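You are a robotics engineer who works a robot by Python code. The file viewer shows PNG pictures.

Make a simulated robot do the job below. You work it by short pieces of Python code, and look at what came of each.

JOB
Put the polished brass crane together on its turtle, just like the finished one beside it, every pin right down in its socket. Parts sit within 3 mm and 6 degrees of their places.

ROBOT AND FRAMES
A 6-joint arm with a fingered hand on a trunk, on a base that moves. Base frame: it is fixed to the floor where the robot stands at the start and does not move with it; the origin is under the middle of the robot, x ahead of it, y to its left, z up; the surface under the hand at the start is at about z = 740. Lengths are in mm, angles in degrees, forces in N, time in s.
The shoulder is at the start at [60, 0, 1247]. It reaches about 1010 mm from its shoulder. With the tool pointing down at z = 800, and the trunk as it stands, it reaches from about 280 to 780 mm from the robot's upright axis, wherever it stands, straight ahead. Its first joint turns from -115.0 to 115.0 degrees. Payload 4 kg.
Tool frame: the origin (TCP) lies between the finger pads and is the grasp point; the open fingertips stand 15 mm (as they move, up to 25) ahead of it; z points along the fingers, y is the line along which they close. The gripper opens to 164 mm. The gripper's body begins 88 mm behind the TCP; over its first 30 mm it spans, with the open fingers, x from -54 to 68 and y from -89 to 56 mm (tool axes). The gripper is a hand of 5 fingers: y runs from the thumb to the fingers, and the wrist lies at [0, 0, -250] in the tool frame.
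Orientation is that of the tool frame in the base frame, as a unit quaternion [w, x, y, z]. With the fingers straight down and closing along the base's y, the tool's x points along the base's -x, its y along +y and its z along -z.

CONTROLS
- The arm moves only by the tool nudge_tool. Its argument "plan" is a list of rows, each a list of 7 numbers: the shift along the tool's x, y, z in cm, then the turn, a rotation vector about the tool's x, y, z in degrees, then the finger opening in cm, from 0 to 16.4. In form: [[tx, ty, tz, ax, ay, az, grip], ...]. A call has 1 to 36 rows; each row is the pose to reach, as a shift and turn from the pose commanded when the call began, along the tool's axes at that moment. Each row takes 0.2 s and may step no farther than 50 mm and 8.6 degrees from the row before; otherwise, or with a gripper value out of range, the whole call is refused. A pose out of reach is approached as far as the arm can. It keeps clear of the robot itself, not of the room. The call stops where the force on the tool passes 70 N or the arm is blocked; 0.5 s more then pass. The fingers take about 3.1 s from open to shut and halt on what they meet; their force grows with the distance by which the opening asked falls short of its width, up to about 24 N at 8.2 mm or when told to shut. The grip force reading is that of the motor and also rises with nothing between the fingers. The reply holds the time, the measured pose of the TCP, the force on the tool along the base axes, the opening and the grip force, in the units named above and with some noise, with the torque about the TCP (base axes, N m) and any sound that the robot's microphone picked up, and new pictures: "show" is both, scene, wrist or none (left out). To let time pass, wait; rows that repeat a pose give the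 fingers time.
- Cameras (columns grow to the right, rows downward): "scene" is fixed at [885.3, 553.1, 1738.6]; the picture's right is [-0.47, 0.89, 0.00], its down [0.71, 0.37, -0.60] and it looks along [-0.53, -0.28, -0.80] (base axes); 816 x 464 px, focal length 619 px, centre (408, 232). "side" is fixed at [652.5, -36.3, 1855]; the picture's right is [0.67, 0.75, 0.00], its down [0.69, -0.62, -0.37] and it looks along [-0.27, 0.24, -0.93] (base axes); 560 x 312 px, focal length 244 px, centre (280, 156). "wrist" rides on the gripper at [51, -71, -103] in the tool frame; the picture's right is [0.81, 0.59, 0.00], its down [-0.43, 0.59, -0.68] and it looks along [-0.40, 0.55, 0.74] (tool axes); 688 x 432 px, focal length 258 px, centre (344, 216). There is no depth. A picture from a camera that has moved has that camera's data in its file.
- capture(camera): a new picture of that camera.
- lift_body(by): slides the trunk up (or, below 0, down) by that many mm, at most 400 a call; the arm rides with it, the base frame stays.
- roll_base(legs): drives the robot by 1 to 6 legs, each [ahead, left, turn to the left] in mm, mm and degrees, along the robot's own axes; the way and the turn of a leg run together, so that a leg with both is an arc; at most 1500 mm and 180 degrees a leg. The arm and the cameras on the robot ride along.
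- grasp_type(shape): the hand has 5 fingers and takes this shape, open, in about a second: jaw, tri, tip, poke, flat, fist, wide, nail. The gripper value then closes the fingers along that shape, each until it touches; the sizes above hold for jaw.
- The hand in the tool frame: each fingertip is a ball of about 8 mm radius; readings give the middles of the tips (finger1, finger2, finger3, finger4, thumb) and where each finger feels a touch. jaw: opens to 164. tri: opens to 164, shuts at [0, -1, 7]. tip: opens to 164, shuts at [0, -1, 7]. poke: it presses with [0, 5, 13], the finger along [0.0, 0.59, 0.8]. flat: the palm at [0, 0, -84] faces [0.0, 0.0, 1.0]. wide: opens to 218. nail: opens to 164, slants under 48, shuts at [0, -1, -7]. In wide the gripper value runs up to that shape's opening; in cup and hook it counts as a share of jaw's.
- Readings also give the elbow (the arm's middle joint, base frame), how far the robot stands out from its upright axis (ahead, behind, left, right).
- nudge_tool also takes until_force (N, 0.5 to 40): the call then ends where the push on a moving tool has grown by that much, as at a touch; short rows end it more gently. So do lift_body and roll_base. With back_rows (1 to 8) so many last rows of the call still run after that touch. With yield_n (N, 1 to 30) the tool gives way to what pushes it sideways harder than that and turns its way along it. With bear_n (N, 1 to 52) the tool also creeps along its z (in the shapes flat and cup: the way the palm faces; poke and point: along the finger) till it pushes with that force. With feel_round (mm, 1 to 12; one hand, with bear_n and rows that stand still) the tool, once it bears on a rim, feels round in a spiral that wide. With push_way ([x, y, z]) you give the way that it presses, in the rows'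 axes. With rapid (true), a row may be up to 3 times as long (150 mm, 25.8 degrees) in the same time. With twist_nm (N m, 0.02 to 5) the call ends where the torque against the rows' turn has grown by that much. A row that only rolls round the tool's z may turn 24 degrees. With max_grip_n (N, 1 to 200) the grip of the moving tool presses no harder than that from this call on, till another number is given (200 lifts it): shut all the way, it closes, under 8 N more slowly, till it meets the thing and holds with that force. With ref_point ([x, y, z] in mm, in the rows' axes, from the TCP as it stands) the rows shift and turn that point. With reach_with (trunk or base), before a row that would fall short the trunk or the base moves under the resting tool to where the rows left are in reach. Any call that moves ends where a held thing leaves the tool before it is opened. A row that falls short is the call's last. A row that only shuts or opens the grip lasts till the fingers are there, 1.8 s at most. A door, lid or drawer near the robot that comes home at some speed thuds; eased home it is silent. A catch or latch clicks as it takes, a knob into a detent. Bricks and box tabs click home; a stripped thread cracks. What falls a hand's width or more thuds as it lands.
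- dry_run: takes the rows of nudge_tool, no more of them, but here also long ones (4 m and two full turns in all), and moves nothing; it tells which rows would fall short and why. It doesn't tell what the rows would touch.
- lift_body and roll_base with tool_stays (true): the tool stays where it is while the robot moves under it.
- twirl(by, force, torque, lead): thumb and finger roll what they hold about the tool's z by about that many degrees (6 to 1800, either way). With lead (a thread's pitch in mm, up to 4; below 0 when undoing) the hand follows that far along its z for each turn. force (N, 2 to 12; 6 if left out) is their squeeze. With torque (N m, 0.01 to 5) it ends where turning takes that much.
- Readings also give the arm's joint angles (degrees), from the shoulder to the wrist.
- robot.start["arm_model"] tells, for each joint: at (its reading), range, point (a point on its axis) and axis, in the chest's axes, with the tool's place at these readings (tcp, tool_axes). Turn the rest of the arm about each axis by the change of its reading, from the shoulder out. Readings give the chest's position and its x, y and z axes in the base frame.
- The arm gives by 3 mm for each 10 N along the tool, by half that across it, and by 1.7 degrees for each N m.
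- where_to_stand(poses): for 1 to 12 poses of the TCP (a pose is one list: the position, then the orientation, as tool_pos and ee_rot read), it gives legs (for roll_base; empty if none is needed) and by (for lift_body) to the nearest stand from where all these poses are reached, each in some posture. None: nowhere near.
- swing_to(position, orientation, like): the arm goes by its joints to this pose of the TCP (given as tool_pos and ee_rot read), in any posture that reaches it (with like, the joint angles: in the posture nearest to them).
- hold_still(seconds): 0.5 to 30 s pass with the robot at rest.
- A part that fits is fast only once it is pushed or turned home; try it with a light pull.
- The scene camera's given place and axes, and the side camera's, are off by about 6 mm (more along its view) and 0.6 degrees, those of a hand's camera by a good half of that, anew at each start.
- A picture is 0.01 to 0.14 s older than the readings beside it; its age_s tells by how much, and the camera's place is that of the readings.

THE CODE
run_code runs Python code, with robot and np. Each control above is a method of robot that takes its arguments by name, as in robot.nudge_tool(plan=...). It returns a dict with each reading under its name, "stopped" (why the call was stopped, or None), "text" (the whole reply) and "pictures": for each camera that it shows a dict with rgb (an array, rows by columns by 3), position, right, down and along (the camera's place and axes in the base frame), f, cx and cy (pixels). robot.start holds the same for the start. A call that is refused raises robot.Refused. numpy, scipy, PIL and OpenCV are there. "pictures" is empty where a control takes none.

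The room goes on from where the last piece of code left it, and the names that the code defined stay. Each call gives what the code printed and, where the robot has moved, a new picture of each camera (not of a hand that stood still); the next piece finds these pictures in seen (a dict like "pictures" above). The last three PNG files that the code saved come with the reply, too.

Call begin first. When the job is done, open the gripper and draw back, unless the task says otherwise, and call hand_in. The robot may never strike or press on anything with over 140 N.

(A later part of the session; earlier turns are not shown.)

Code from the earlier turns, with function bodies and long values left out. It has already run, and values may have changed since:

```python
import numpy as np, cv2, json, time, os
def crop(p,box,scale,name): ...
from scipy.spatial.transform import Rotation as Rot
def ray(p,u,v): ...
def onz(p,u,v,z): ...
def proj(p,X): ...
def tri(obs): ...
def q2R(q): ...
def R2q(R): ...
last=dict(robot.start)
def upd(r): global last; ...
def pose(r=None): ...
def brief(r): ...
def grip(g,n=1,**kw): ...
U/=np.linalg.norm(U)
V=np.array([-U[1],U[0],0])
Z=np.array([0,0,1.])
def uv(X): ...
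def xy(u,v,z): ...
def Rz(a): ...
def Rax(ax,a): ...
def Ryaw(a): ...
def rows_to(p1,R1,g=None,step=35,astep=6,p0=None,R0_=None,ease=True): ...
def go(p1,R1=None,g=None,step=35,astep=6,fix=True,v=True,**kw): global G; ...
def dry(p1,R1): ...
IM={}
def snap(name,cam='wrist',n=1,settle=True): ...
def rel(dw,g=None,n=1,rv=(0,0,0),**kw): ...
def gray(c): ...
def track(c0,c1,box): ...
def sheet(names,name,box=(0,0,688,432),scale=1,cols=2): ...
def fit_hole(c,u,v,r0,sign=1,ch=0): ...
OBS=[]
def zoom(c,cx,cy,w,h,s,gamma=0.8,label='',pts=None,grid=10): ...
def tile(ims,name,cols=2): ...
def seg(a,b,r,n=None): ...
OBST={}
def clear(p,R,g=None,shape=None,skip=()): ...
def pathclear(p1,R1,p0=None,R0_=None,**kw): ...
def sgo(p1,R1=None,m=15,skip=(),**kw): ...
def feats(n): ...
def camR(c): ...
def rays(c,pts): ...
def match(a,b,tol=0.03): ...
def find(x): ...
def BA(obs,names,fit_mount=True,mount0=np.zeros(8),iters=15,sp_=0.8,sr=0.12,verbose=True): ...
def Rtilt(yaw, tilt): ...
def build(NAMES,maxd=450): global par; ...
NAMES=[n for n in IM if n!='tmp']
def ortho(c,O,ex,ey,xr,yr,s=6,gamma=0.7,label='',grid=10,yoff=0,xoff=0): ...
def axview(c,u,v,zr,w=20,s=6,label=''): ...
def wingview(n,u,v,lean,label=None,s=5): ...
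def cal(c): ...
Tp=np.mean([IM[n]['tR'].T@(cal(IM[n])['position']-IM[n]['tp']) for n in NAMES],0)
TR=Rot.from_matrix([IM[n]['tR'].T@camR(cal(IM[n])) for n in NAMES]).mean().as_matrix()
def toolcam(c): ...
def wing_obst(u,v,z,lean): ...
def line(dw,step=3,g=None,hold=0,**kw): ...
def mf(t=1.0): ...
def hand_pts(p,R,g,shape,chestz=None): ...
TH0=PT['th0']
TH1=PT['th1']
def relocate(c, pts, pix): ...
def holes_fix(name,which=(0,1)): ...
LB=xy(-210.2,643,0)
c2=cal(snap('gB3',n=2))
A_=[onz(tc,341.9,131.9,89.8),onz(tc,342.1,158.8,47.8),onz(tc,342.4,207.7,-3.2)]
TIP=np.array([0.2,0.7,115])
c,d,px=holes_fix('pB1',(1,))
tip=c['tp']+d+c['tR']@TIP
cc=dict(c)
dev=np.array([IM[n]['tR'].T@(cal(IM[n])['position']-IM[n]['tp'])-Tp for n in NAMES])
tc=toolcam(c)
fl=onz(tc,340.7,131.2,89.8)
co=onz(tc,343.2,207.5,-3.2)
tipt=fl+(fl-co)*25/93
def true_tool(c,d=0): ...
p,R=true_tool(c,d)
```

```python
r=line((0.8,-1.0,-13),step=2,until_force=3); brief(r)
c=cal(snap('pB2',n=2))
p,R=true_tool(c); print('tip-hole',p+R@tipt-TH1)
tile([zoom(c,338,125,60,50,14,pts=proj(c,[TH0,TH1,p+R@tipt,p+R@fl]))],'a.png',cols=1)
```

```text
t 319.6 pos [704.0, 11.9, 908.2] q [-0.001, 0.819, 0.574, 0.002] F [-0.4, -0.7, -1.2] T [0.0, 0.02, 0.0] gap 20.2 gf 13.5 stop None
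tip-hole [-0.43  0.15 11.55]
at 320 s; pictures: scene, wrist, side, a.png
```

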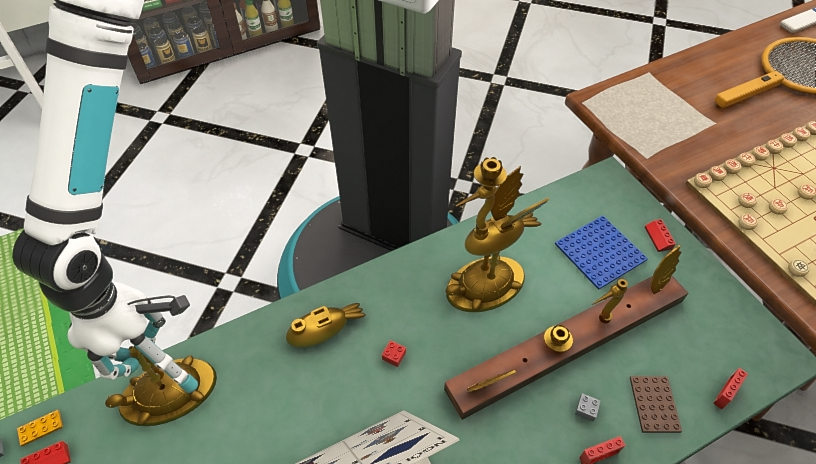

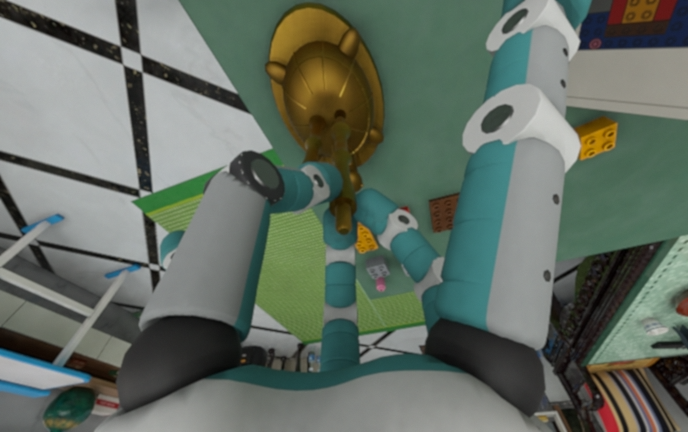

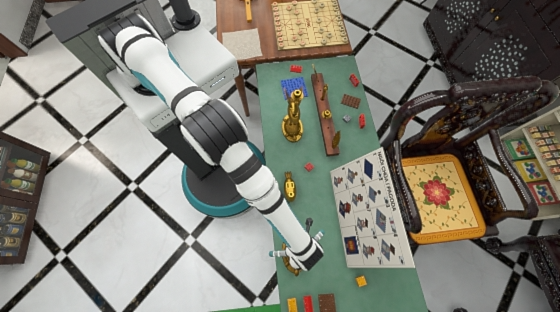

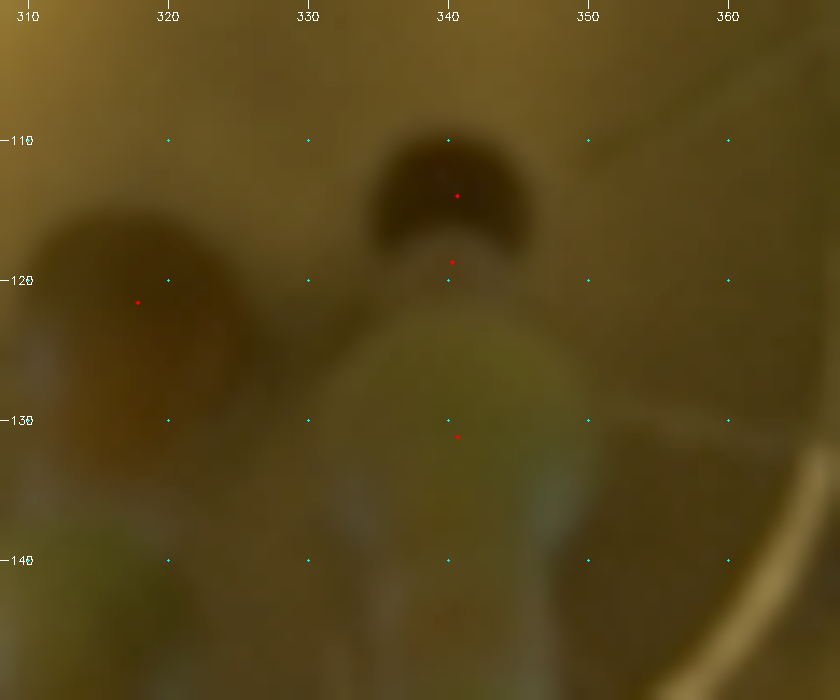

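```python
r=line(U*0.7-Z*22,step=1.5,until_force=2.5); brief(r); print(mf())
if not r['stopped']:
    r=line(-Z*22,step=1.2,until_force=4); brief(r); print(mf())
c=cal(snap('pB3',n=2)); p,R=true_tool(c); print('tcp-hole',p-TH1)
tile([zoom(c,330,180,110,140,7,pts=proj(c,[h+Z*(z-776) for z in (775,817,868,886) for h in (TH0,TH1)]))],'a.png',cols=1)
```

```text
t 323.7 pos [705.4, 10.6, 887.3] q [-0.001, 0.819, 0.574, 0.003] F [0.1, -0.6, -0.6] T [0.04, 0.03, 0.01] gap 19.8 gf 13.6 stop None
[-0.12 -0.17 -1.15]
STOP: stopped in row 16: the force on the tool changed by as much as was asked; the commanded pose now lies on the row's line, as far along as the tool got
t 328.4 pos [703.6, 11.0, 872.4] q [-0.001, 0.819, 0.574, 0.001] F [-0.5, 0.0, 1.8] T [-0.03, 0.03, -0.04] gap 20.3 gf 13.8 stop stopped in row 16: the force on the tool changed by as much as was asked; the commanded pose now lies on the row's line, as far along as the tool got
[-0.07 -0.15  1.2 ]
tcp-hole [-0.04  0.14 89.92]
at 330 s; pictures: scene, wrist, side, a.png
```

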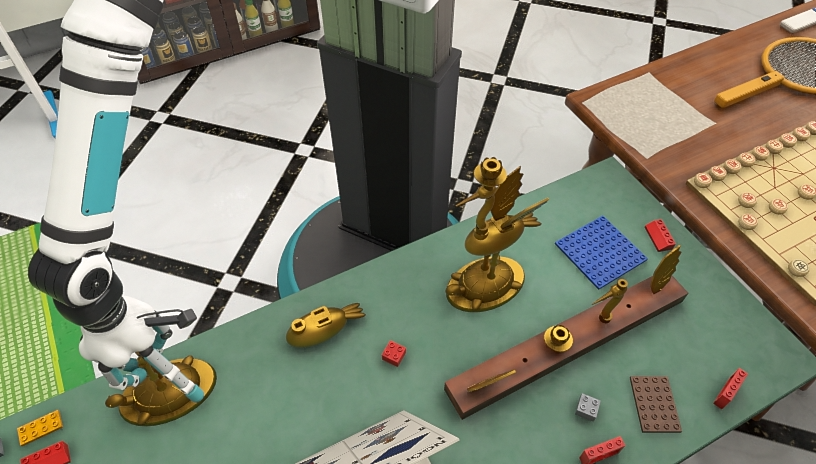

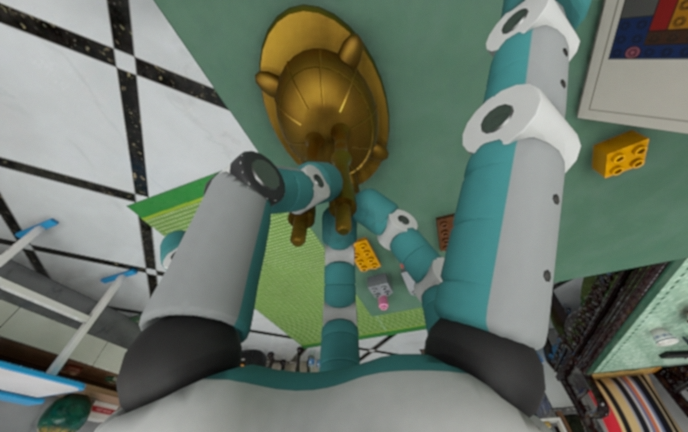

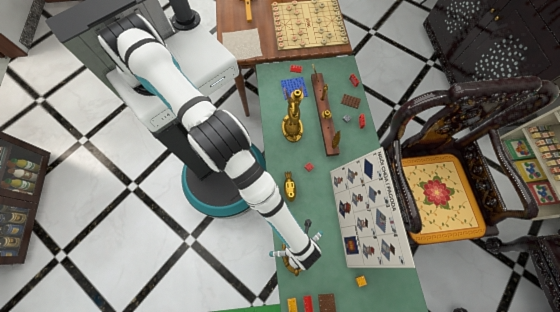

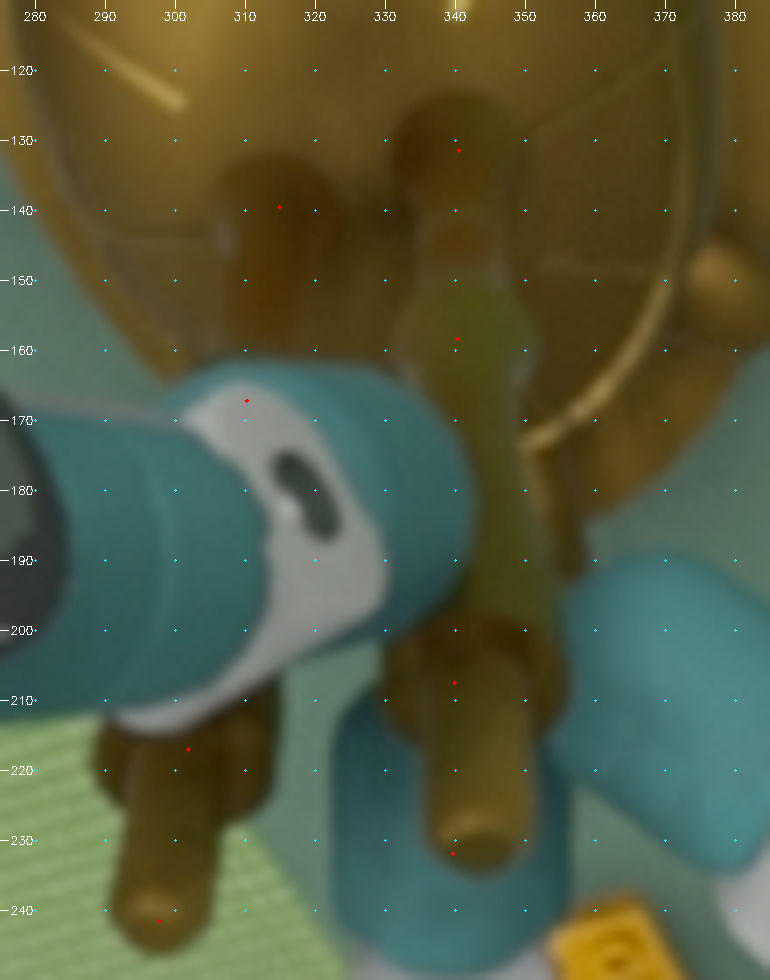

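```python
r=line(-c['right']*1.6,step=1); brief(r)
G=24; grip(24,2); G=36; r=grip(36,2); HELD=None; brief(r)
r=line((0,0,55),step=5); brief(r)
OBST['leg1']=seg(TH1,TH1+Z*104,7.5)
TM=(TH0+TH1)/2
names=[]
sgo(TM+Z*165,m=5); r=upd(robot.grasp_type(shape='jaw')); G=60; grip(60,3)
for i,yaw in enumerate([-150,-90,-30,45]):
    R=Ryaw(yaw); look=R@np.array([-0.588,0.809,0])
    sgo(TM+Z*145+look*12,R,astep=8); snap(f'L{i}',n=3); names.append(f'L{i}')
sheet(names,'a.png',box=(244,60,444,220),scale=4)
```

```text
t 330.7 pos [703.0, 8.6, 873.3] q [-0.001, 0.819, 0.573, 0.003] F [0.0, 0.1, 0.5] T [0.01, 0.01, 0.0] gap 19.5 gf 14.1 stop None
t 333.3 pos [704.4, 10.3, 872.4] q [-0.001, 0.819, 0.574, 0.003] F [0.8, 0.3, 0.5] T [0.0, 0.03, 0.02] gap 36.6 gf 0.1 stop None
t 336.0 pos [702.7, 9.0, 927.2] q [-0.001, 0.819, 0.573, 0.003] F [-0.9, -0.5, 0.7] T [0.03, 0.02, -0.02] gap 36.7 gf 0.0 stop None
at uv [571.18 401.73 947.5 ] err [ 1.07  0.33 -0.66] ang 0.48 F [-0.1, -0.1, -0.1] gap 36.7 J [-0.2, 69.8, 0.0, 69.8, 0.1, 40.4, 20.1]
at uv [575.64 390.08 929.5 ] err [-0.68  0.16  1.34] ang 0.02 F [-0.6, 0.1, 0.4] gap 60.6 J [0.9, 72.0, 0.0, 68.8, 0.1, 39.1, 59.1]
at uv [582.3  402.04 927.1 ] err [ 0.66  1.28 -1.06] ang 0.28 F [-0.4, -0.1, -0.7] gap 60.6 J [0.4, 73.8, 0.0, 65.0, -0.3, 41.2, -0.1]
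at uv [577.66 411.49 929.2 ] err [ 1.   -0.25  1.04] ang 0.23 F [-0.9, -1.5, 0.7] gap 60.6 J [-0.5, 73.7, 0.0, 65.2, 0.0, 40.8, -59.5]
at uv [561.8  409.93 928.4 ] err [-0.06  0.57  0.24] ang 0.31 F [1.0, 0.3, 0.6] gap 60.6 J [-1.0, 72.0, 0.0, 69.0, 0.5, 38.8, -134.5]
at 352 s; pictures: scene, wrist, side, a.png
```

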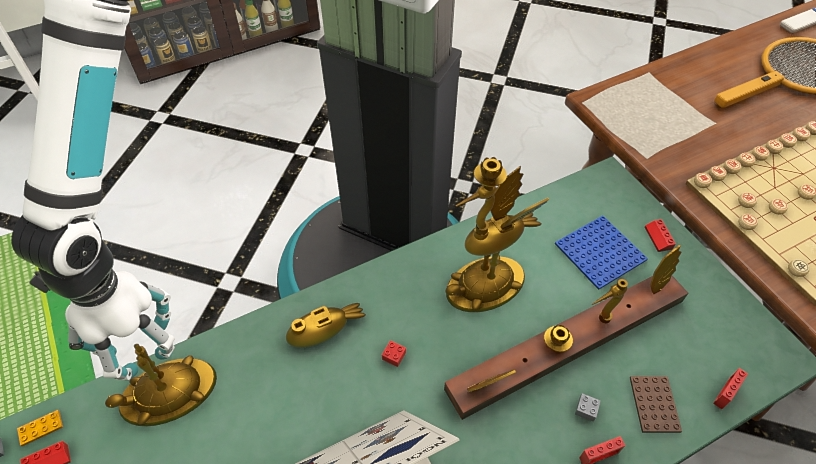

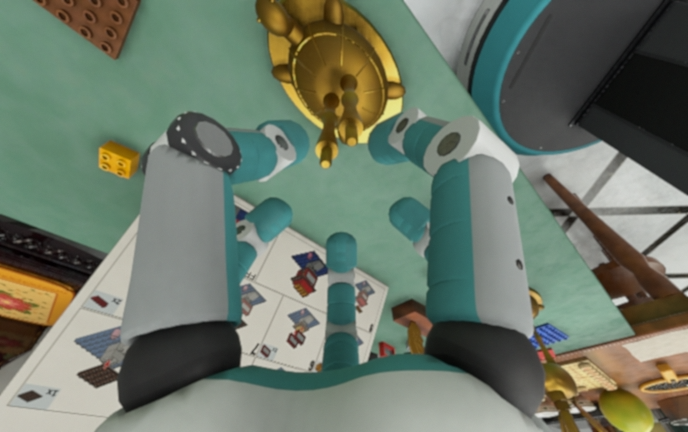

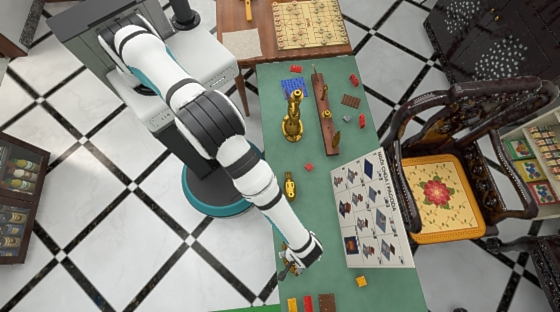

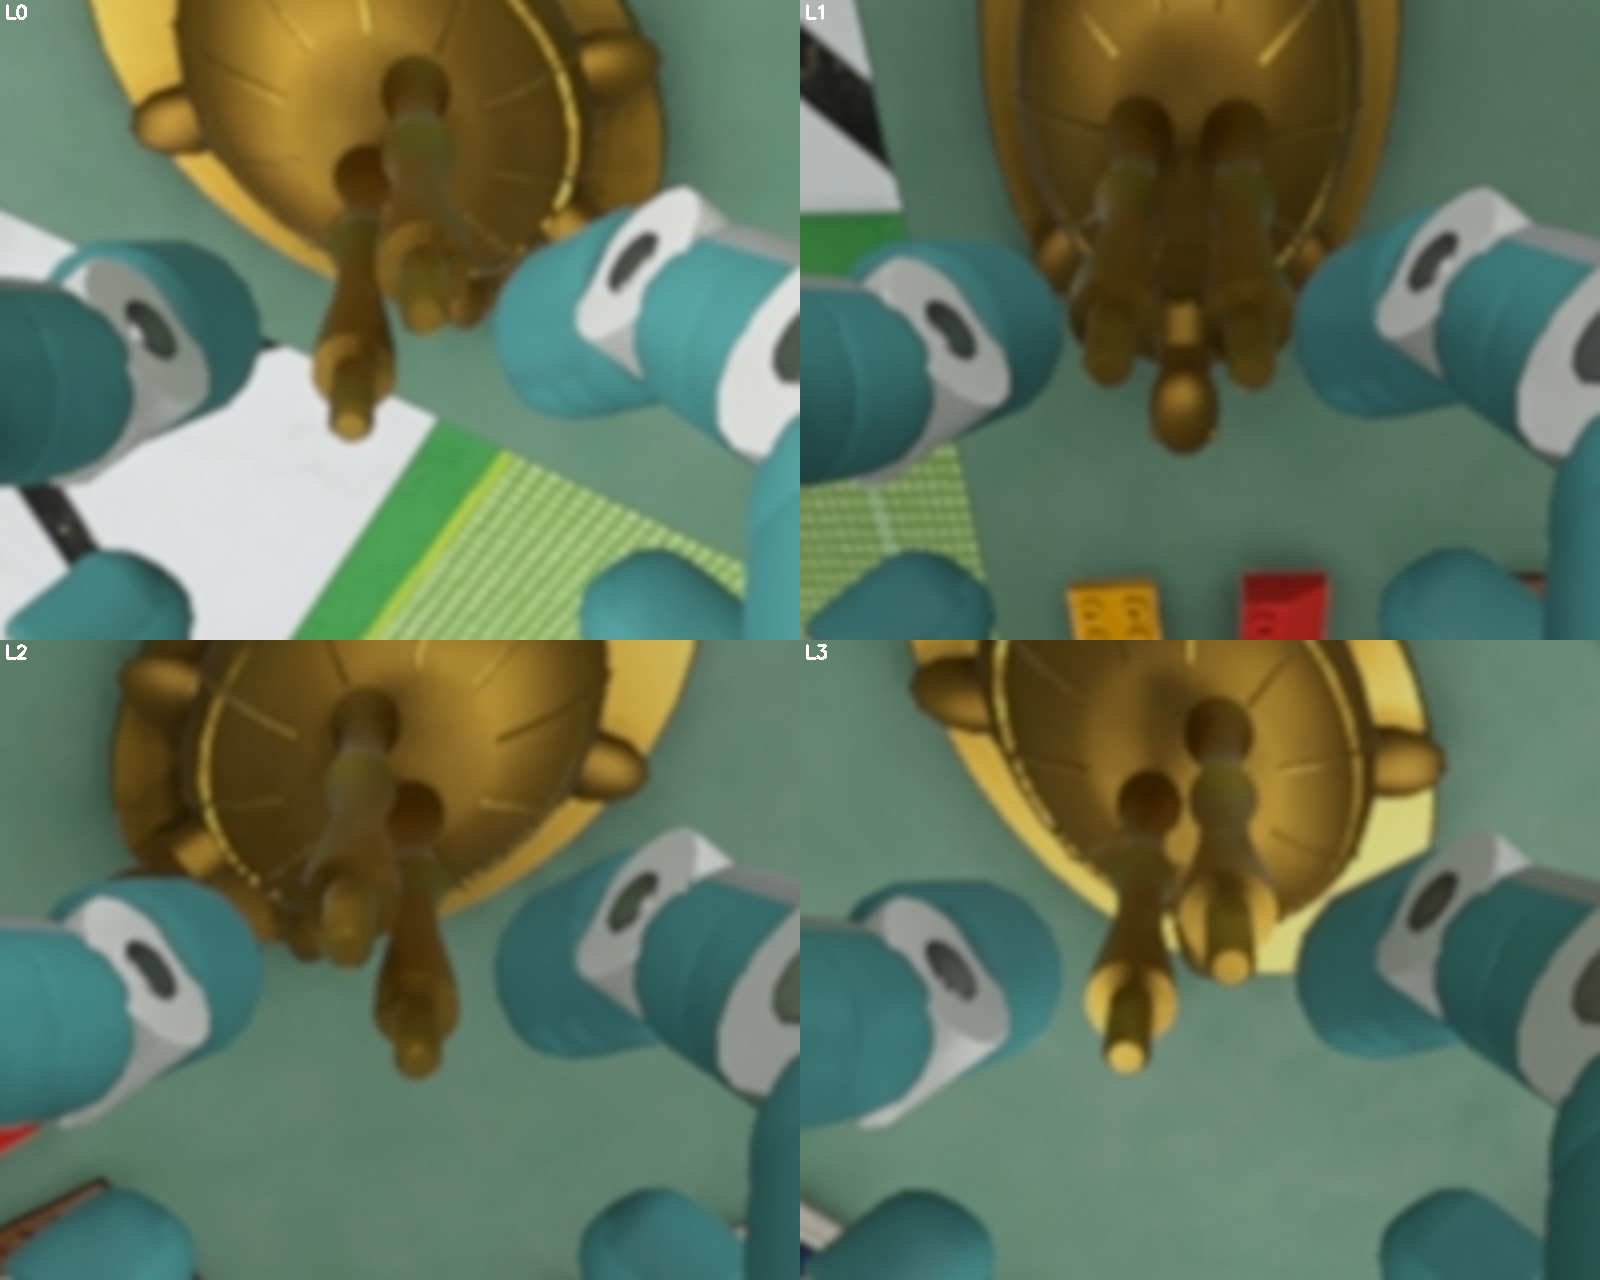

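```python
for n,d_ in {'L0':[(331.5,166.5),(350.25,138.75)],'L1':[(321,152),(357.3,153)],'L2':[(331,136.3),(348,164.5)],'L3':[(351.75,141.75),(325.25,164.25)]}.items():
    for j,p in enumerate(d_): OBS.append((n,f'pin{j}',*p))
NAMES+=['L0','L1','L2','L3','pA0','pB1','vA1']
t0=time.time(); AUTO,TRK=build(NAMES); print(time.time()-t0,len(TRK),{n:sum(1 for o in AUTO if o[0]==n) for n in NAMES[-7:]})
m_,CB,PT,ee=BA(OBS+AUTO,NAMES,True,sp_=0.75,sr=0.09)
for k in ['th0','th1','pin0','pin1']: print(k,uv(PT[k]))
print([(o[0],o[1],round(e,2)) for o,e in zip(*ee) if o[1][:3]=='pin'])
def topview(c,u,v,z,ur,vr,s=6,label=''):
    return ortho(c,xy(u,v,z),U,V,ur,vr,s,label=label,xoff=u,yoff=v)
tile([topview(CB[n],300,415,768,(-100,75),(-45,45),s=5,label=n) for n in ['b0','b3','b1','b2']],'a.png',cols=2)
tile([ortho(CB[n],xy(300,414.5,0),U,Z,(-100,75),(725,825),s=5,label=n,xoff=300) for n in ['b0','b3']],'b.png',cols=2)
```

```text
21.15867280960083 2491 {'L0': 97, 'L1': 110, 'L2': 129, 'L3': 70, 'pA0': 124, 'pB1': 130, 'vA1': 227}
mount [2.308, -0.457, -2.755, -0.128, -0.106, 0.303, -0.0, 0.0] sd [0.179, 0.801, 0.844, 0.025, 0.033, 0.034, 0.0, 0.0] med px 0.1410982048695964 inl 0.9210266535044422 dc sd [0.62 0.61 0.62 0.05 0.06 0.05]
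th0 [569.82 389.83 783.14]
th1 [571.1  411.9  783.06]
pin0 [570.03 389.57 892.65]
pin1 [571.37 411.64 892.44]
[('L0', 'pin0', np.float64(0.31)), ('L0', 'pin1', np.float64(0.15)), ('L1', 'pin0', np.float64(0.08)), ('L1', 'pin1', np.float64(0.05)), ('L2', 'pin0', np.float64(0.25)), ('L2', 'pin1', np.float64(0.99)), ('L3', 'pin0', np.float64(0.13)), ('L3', 'pin1', np.float64(0.33))]
at 352 s; pictures: a.png, b.png
```

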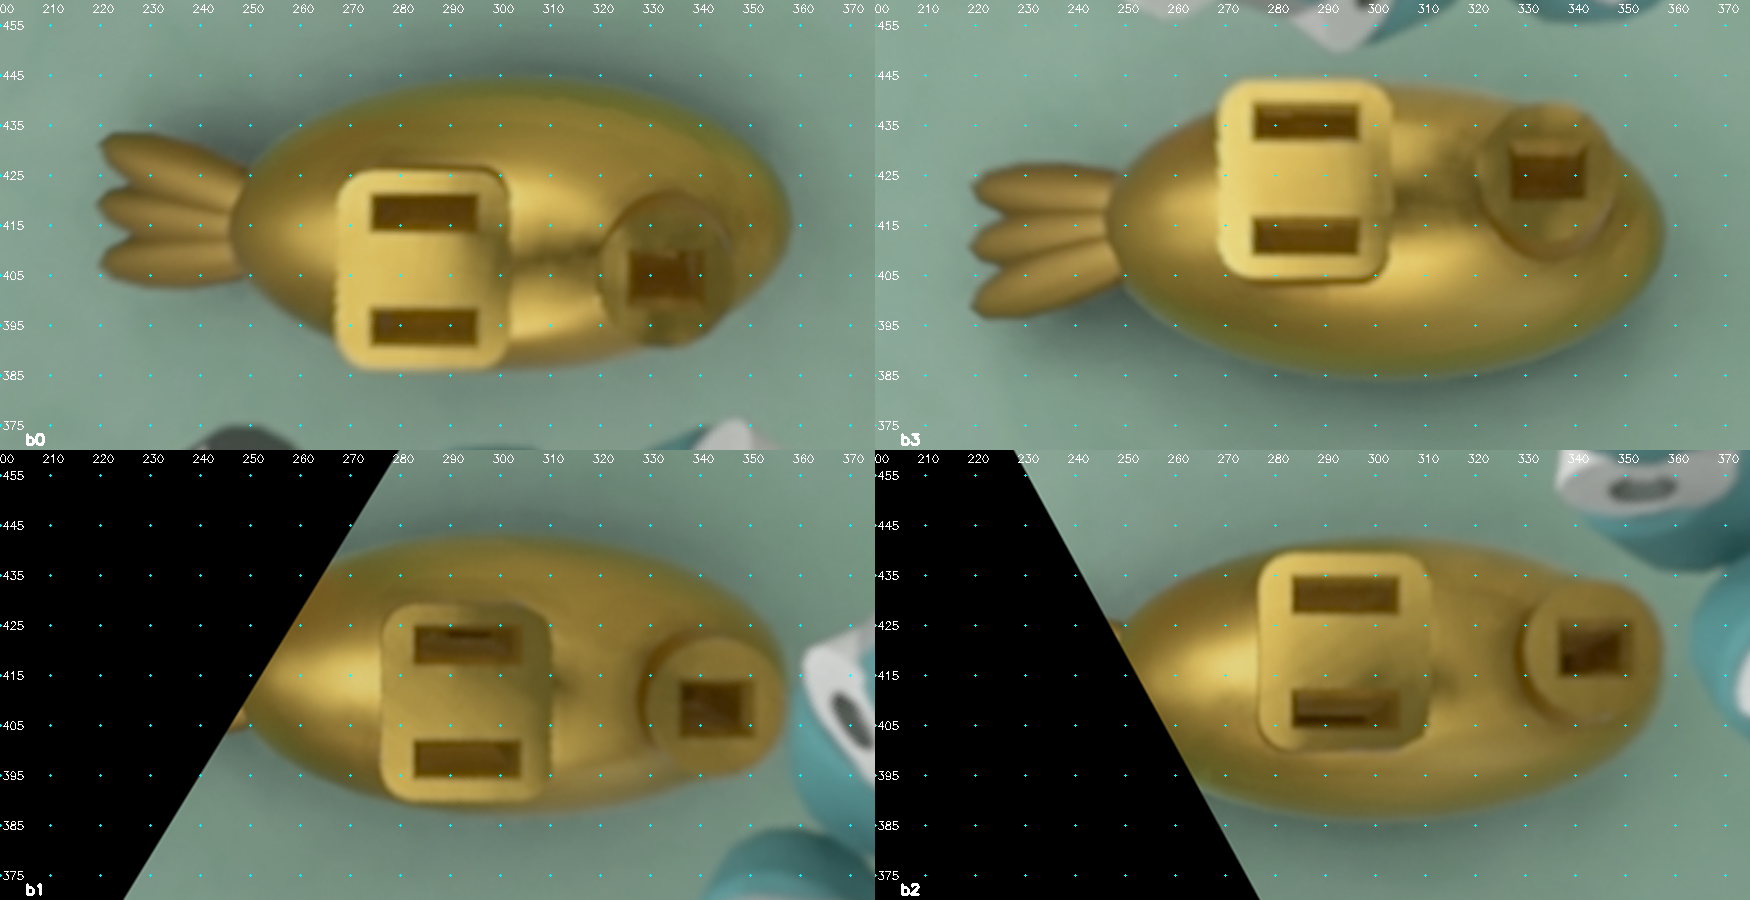

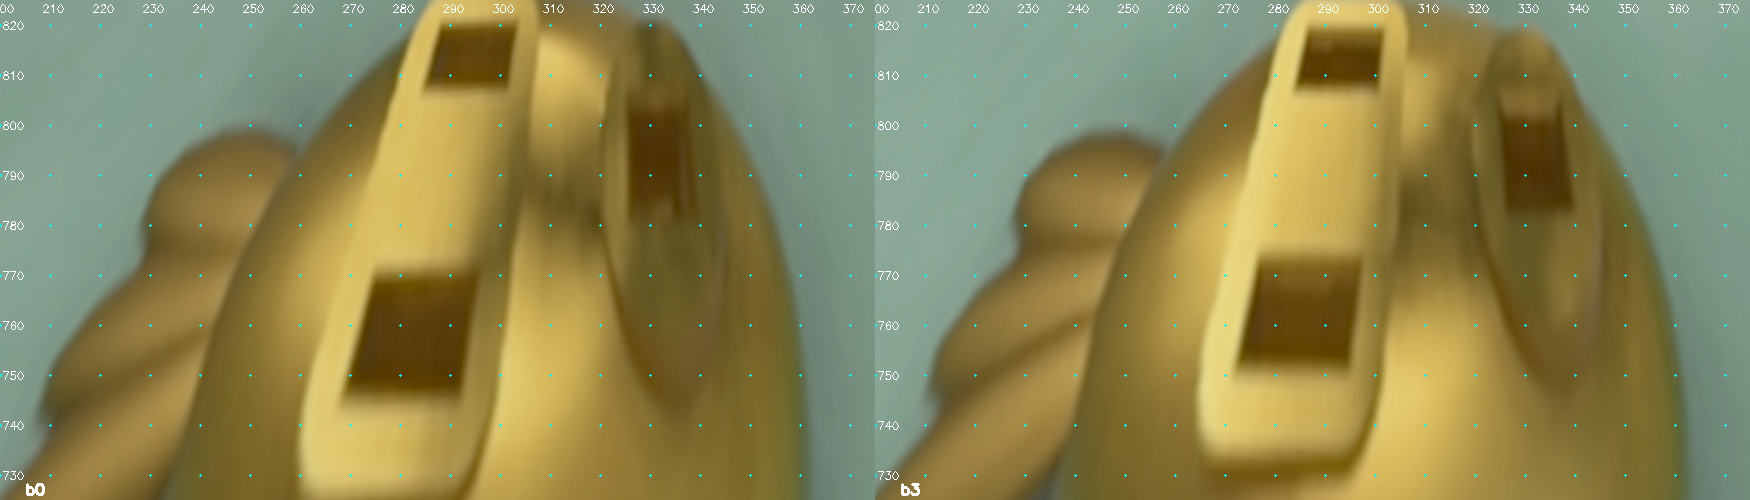

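```python
MOUNT=m_.copy()
Tp=np.mean([IM[n]['tR'].T@(cal(IM[n])['position']-IM[n]['tp']) for n in NAMES],0)
TR=Rot.from_matrix([IM[n]['tR'].T@camR(cal(IM[n])) for n in NAMES]).mean().as_matrix(); print(Tp)
tile([axview(CB[n],-21,478.7,(775,880),w=32,s=5,label=n) for n in ['r2','r4','r5','q6','q5','q8','r6','r9']],'a.png',cols=4)
tile([axview(CB[n],10,467.7,(900,1100),w=28,s=4,label=n) for n in ['q5','q6','r2','q9','q10','r3','q3']],'b.png',cols=7)
```

```text
[  54.73  -71.1  -105.73]
at 352 s; pictures: a.png, b.png
```

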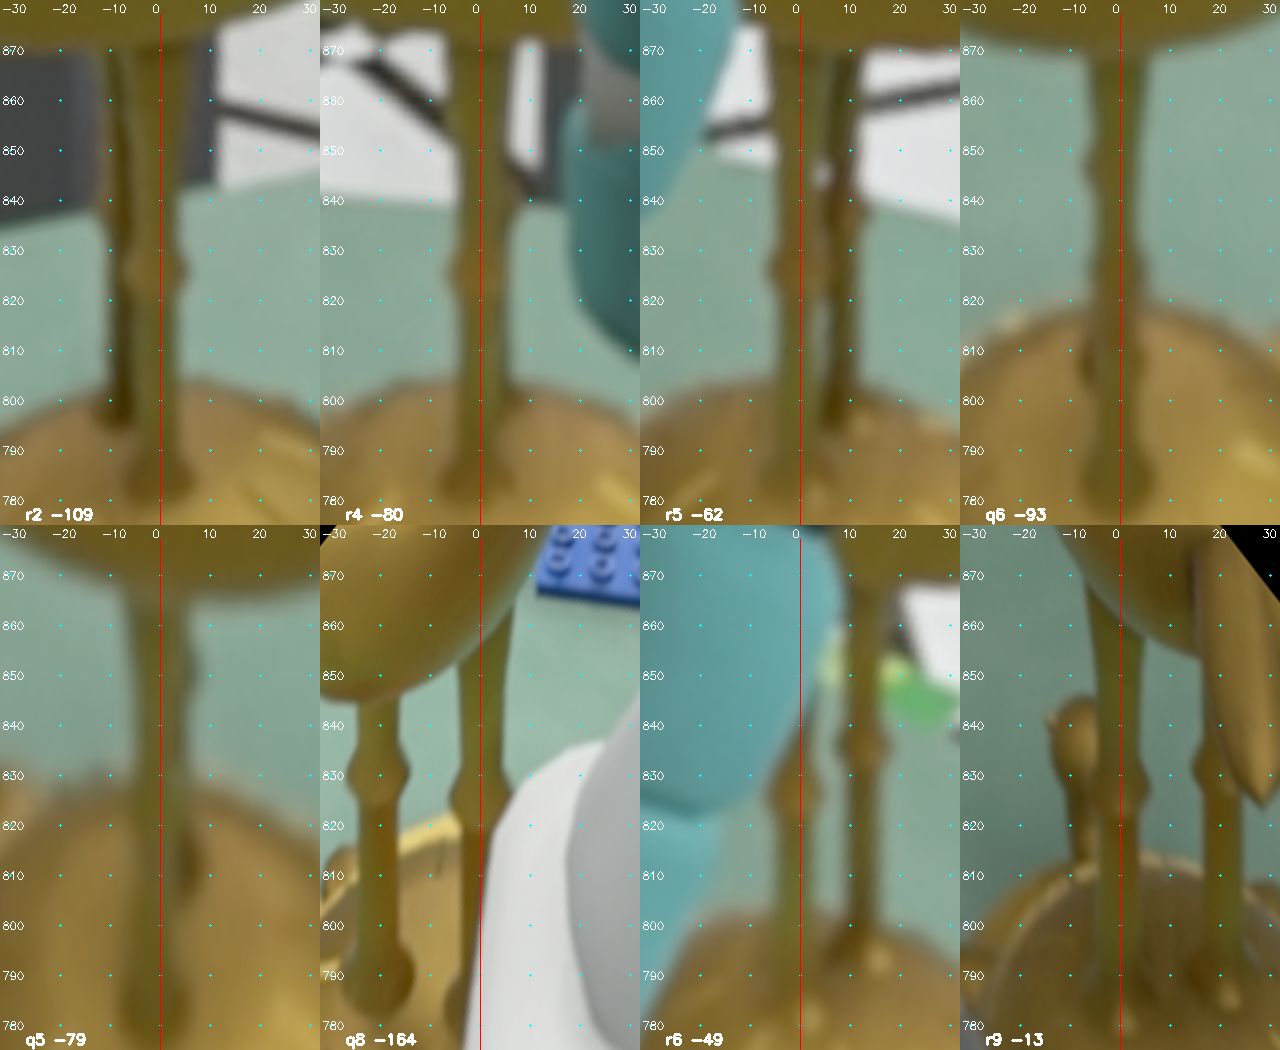

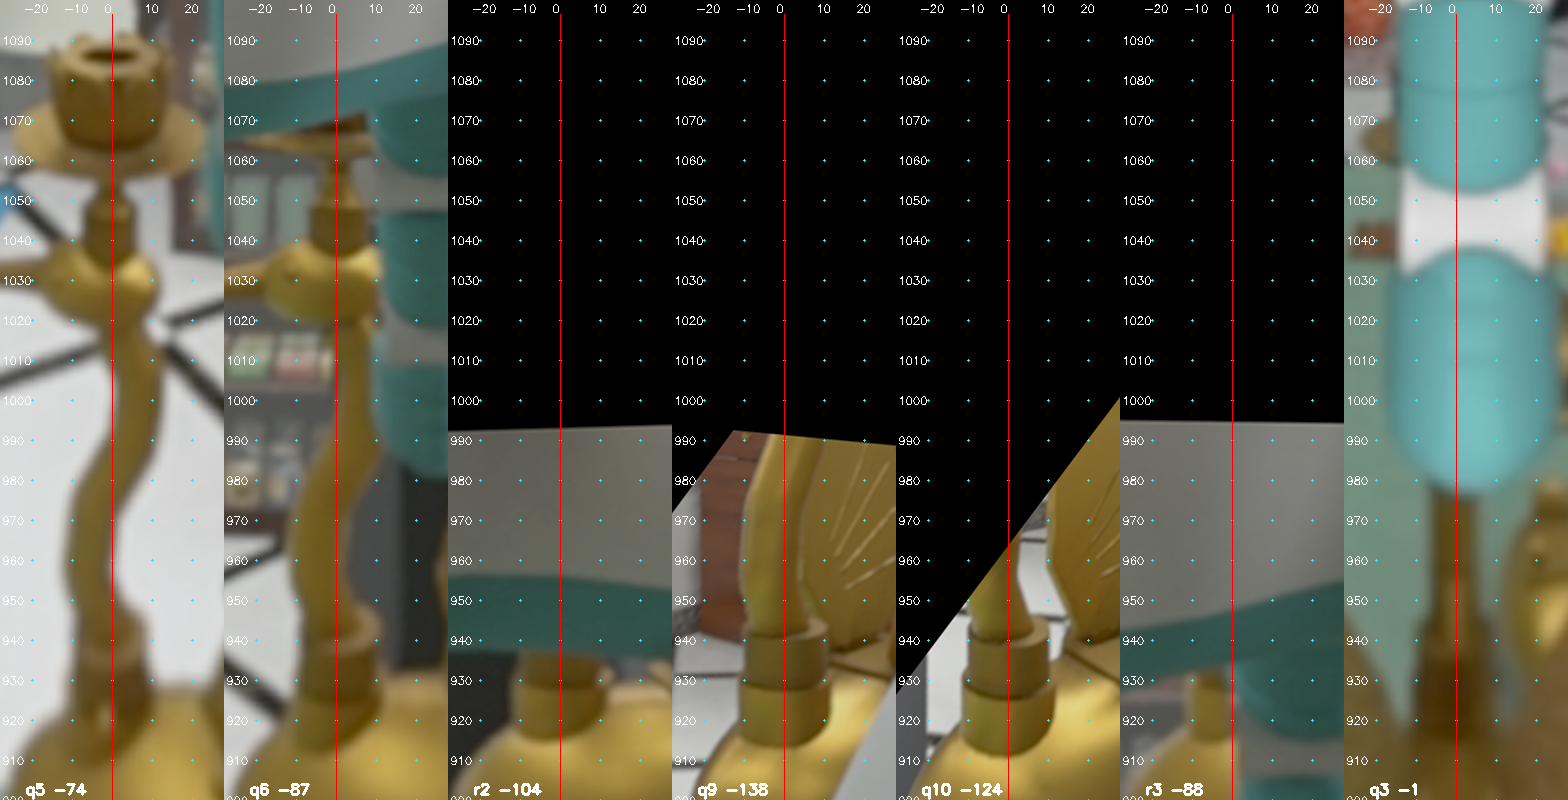

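```python
YU=np.degrees(np.arctan2(U[1],U[0])); print(YU)
Kc=np.mean([PT[f'K{i}'] for i in range(4)],0); Sc=np.mean([PT[f'{k}{i}'] for k in 'NF' for i in range(4)],0)
bx=np.mean([PT[f'{k}1']-PT[f'{k}0']+PT[f'{k}2']-PT[f'{k}3'] for k in 'NF'],0); print(uv(Kc),uv(Sc),uv(bx))
bx=Kc-Sc; bx[2]=0; bx/=np.linalg.norm(bx); byaw=np.degrees(np.arctan2(bx[1],bx[0])); print(byaw)
BR0=Rz(byaw); BC0=Kc-bx*30.2; BC0[2]=766
BF={k:BR0.T@(PT[k]-BC0) for k in PT if k[0] in 'NFK'}
for k in BF: print(k,BF[k])
sgo(TM+Z*200,Ryaw(0),astep=8)
sgo(BC0+Z*180,Ryaw(byaw),g=150,astep=8); 
sgo(BC0+Z*70,Ryaw(byaw))
print(clear(BC0+Z*2,Ryaw(byaw)))
sgo(BC0+Z*2,Ryaw(byaw),m=5,step=10,until_force=5,skip=('body',))
c=cal(snap('gC0',n=3)); brief(last); print(last['fingertips'])
tile([zoom(c,344,216,300,200,5,pts=proj(c,[PT[k] for k in BF]),grid=20)],'a.png',cols=1)
```

```text
-34.89812356102949
[331.89 414.48 795.26] [289.78 414.69 791.38] [37.81 -0.34  0.09]
-35.18625147510199
N0 [-21.34 -13.26  25.31]
N1 [ -2.44 -13.32  25.42]
N2 [-2.45 -6.59 25.51]
N3 [-21.35  -6.62  25.48]
F0 [-21.42   6.75  25.35]
F1 [-2.56  6.53 25.45]
F2 [-2.39 13.23 25.21]
F3 [-21.34  13.29  25.28]
K0 [23.66 -4.87 29.27]
K1 [36.76 -4.93 29.14]
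K2 [36.76  4.94 29.23]
K3 [23.62  4.86 29.41]
at uv [569.71 400.33 982.  ] err [-0.93  0.03 -1.16] ang 0.20 F [-0.3, 0.3, 0.5] gap 60.6 J [-0.1, 65.1, 0.0, 73.4, -0.1, 41.4, -89.9]
at uv [302.29 413.5  947.  ] err [-0.15 -1.27  1.  ] ang 0.27 F [0.4, -0.2, -0.6] gap 150.7 J [-21.1, 53.3, 0.0, 110.9, 1.0, 15.8, -34.7]
at uv [301.25 414.12 837.1 ] err [-0.65 -0.17  1.1 ] ang 0.32 F [0.6, -0.7, 0.4] gap 150.7 J [-21.5, 70.3, 0.0, 99.8, -0.8, 9.7, -32.7]
{'ref': 163, 'card': 120, 'neck': 388, 'cup': 310, 'wingA': 193, 'wingB': 525, 'rack': 158, 'body': -6, 'leg0': 173, 'turtle': 128, 'leg1': 176, 'table': 11}
at uv [301.89 414.08 766.2 ] err [-0.15 -0.57 -1.8 ] ang 0.41 F [-0.2, 0.1, 0.2] gap 150.7 J [-21.2, 81.3, 0.0, 89.9, 2.0, 8.8, -35.7]
t 361.5 pos [484.6, 166.9, 766.4] q [-0.002, 0.302, 0.953, 0.002] F [-0.3, 0.8, 0.4] T [0.0, 0.04, 0.03] gap 150.7 gf 0.2 stop None
[[78.2, -24.5, 6.9], [49.0, 68.0, 6.6], [-48.7, 67.2, 7.0], [-79.4, -26.3, 6.1], [0.2, -83.7, 6.7]]
at 362 s; pictures: scene, wrist, side, a.png
```

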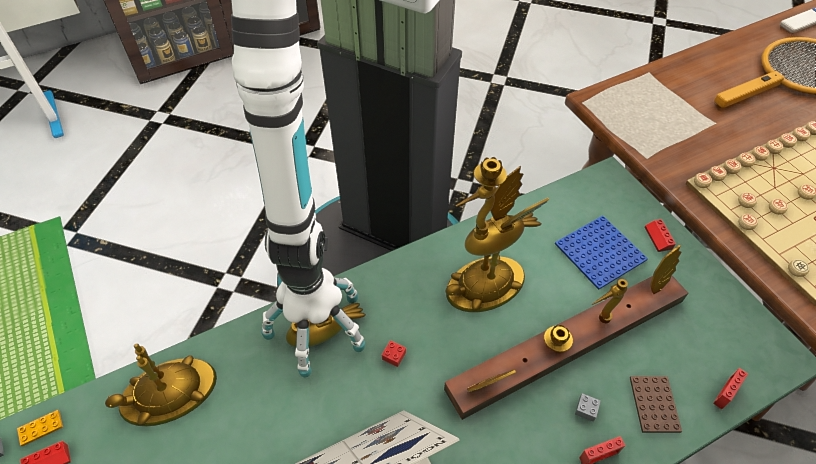

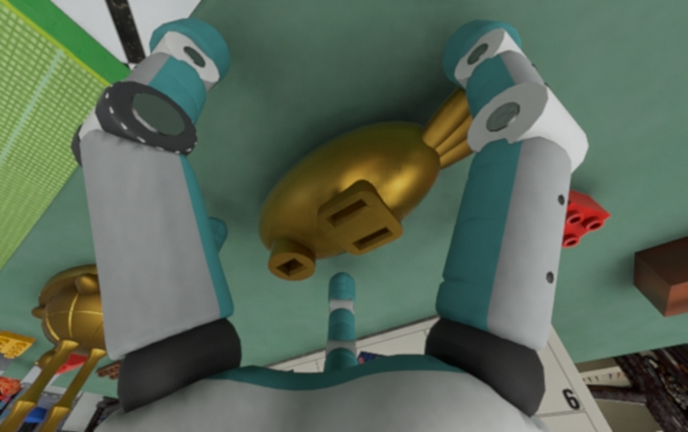

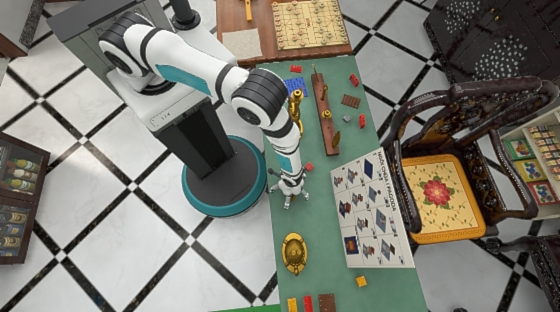

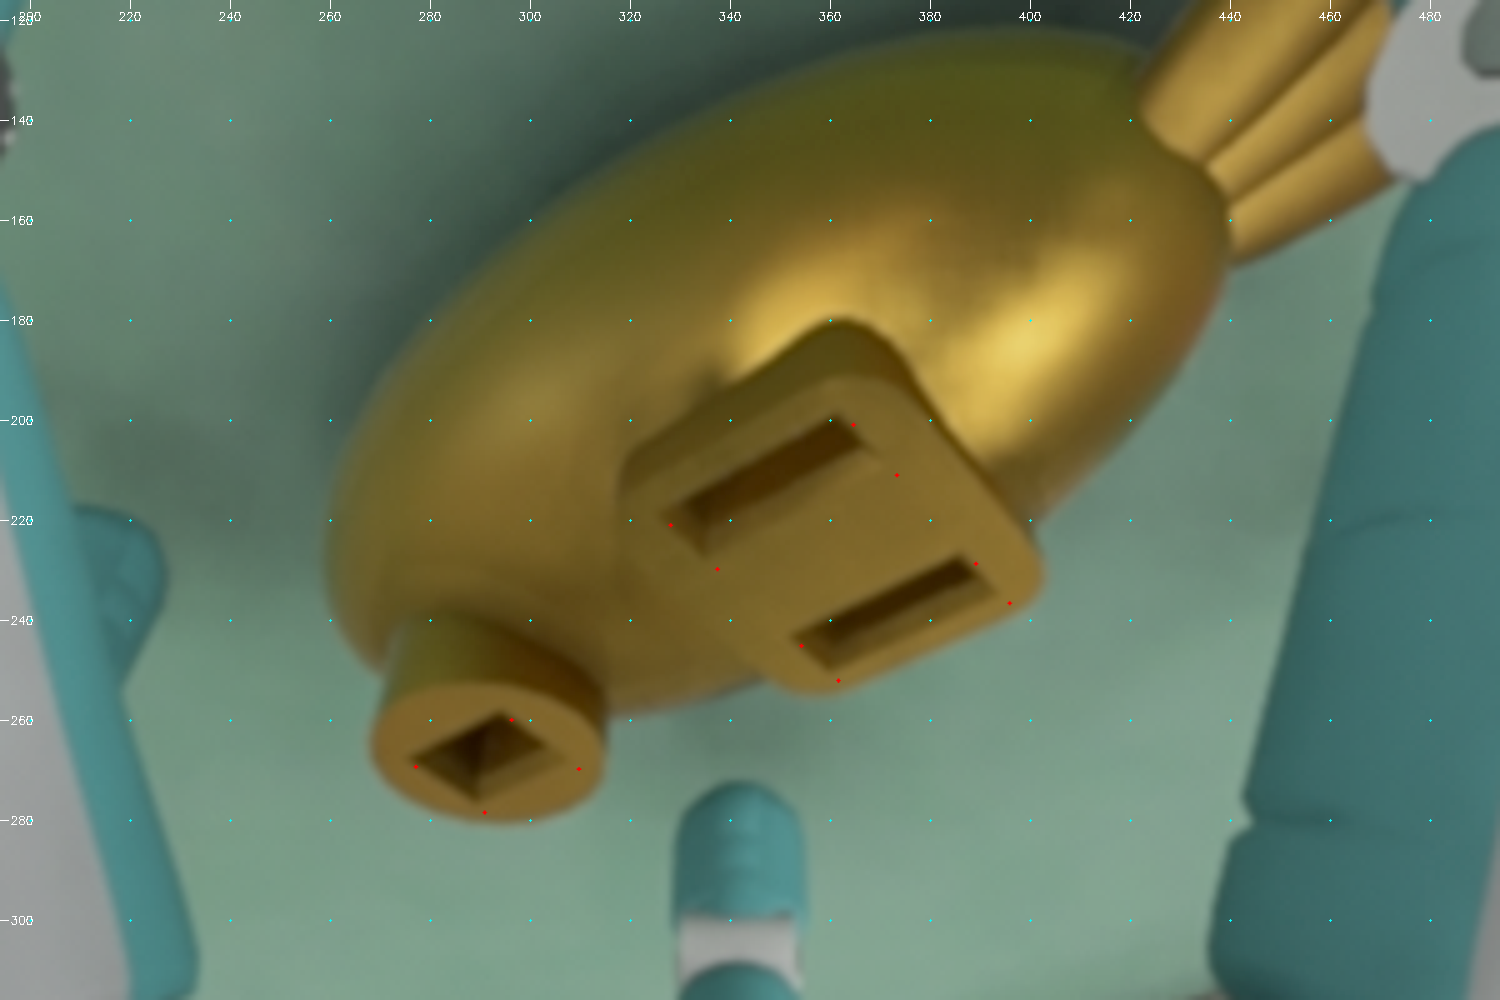

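```python
r=grip(125,1,max_grip_n=200); 
rows=[[0,0,0,0,0,0,g/10] for g in range(120,48,-6)]
r=upd(robot.nudge_tool(plan=rows)); print(r['text'])
G=0; r=grip(0,3); print(r['text'])
c1=cal(snap('gC1',n=3))
tile([zoom(c1,344,216,300,200,5,pts=proj(c1,[PT[k] for k in BF]),grid=20)],'a.png',cols=1)
```

```text
t: 368.9
tool_pos: [484.5, 166.9, 766.2]
ee_rot: [-0.002, 0.301, 0.954, 0.001]
force: [-0.5, 0.9, 0.6]
mean force: [-0.39, 0.07, -0.25]
wrist_torque: [-0.11, -0.05, 0.01]
finger_gap: 66.9
grasp_force: 24.0
shape: jaw
fingertips: [[35.1, -21.0, 4.7], [21.8, 35.3, 5.5], [-22.7, 35.7, 4.6], [-34.4, -21.9, 4.5], [0.0, -29.0, 1.5]]
touch: [[33.6, -16.1, 4.7], [20.7, 30.1, 4.7], [-21.3, 31.8, 5.2], [-33.8, -16.1, 9.8], [-1.4, -22.6, 1.7]]
joint angles: [-21.3, 81.3, 0.0, 90.0, 0.8, 8.6, -34.5]
elbow: [391.7, 128.4, 1412.6]
joints allow a turn about the tool's z of: [210.0, -140.0]
trunk travel left (down, up): [-925.0, 65.0]
robot x, y, heading: [1.6, -0.4, 0.2]
stands out: [563.0, 308.0, 308.0, 308.0]
chest position: [2.2, 3.6, 1396.1]
chest axes: [[1.0, 0.0, -0.0017], [0.0, 1.0, -0.0018], [0.0017, 0.0018, 1.0]]
t: 370.0
tool_pos: [484.4, 166.9, 766.2]
ee_rot: [-0.002, 0.301, 0.954, 0.001]
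force: [-2.2, 0.8, -0.2]
mean force: [-1.07, 0.78, -0.14]
wrist_torque: [-0.13, -0.05, -0.01]
finger_gap: 66.9
grasp_force: 24.1
shape: jaw
fingertips: [[35.3, -20.4, 5.5], [21.8, 35.3, 5.5], [-22.7, 35.7, 4.6], [-34.1, -19.2, 3.8], [0.0, -29.0, 1.5]]
touch: [[33.2, -16.6, 3.4], [21.3, 30.2, 4.9], [-20.6, 31.1, 4.4], [-33.1, -16.1, 11.2], [-0.8, -23.2, 1.7]]
joint angles: [-21.3, 81.3, 0.0, 90.0, 0.8, 8.6, -34.4]
elbow: [391.7, 128.4, 1412.6]
joints allow a turn about the tool's z of: [210.0, -140.0]
trunk travel left (down, up): [-925.0, 65.0]
robot x, y, heading: [1.6, -0.4, 0.2]
stands out: [564.0, 308.0, 308.0, 308.0]
chest position: [2.2, 3.6, 1396.1]
chest axes: [[1.0, 0.0, -0.0017], [0.0, 1.0, -0.0018], [0.0017, 0.0018, 1.0]]
at 371 s; pictures: scene, wrist, side, a.png
```

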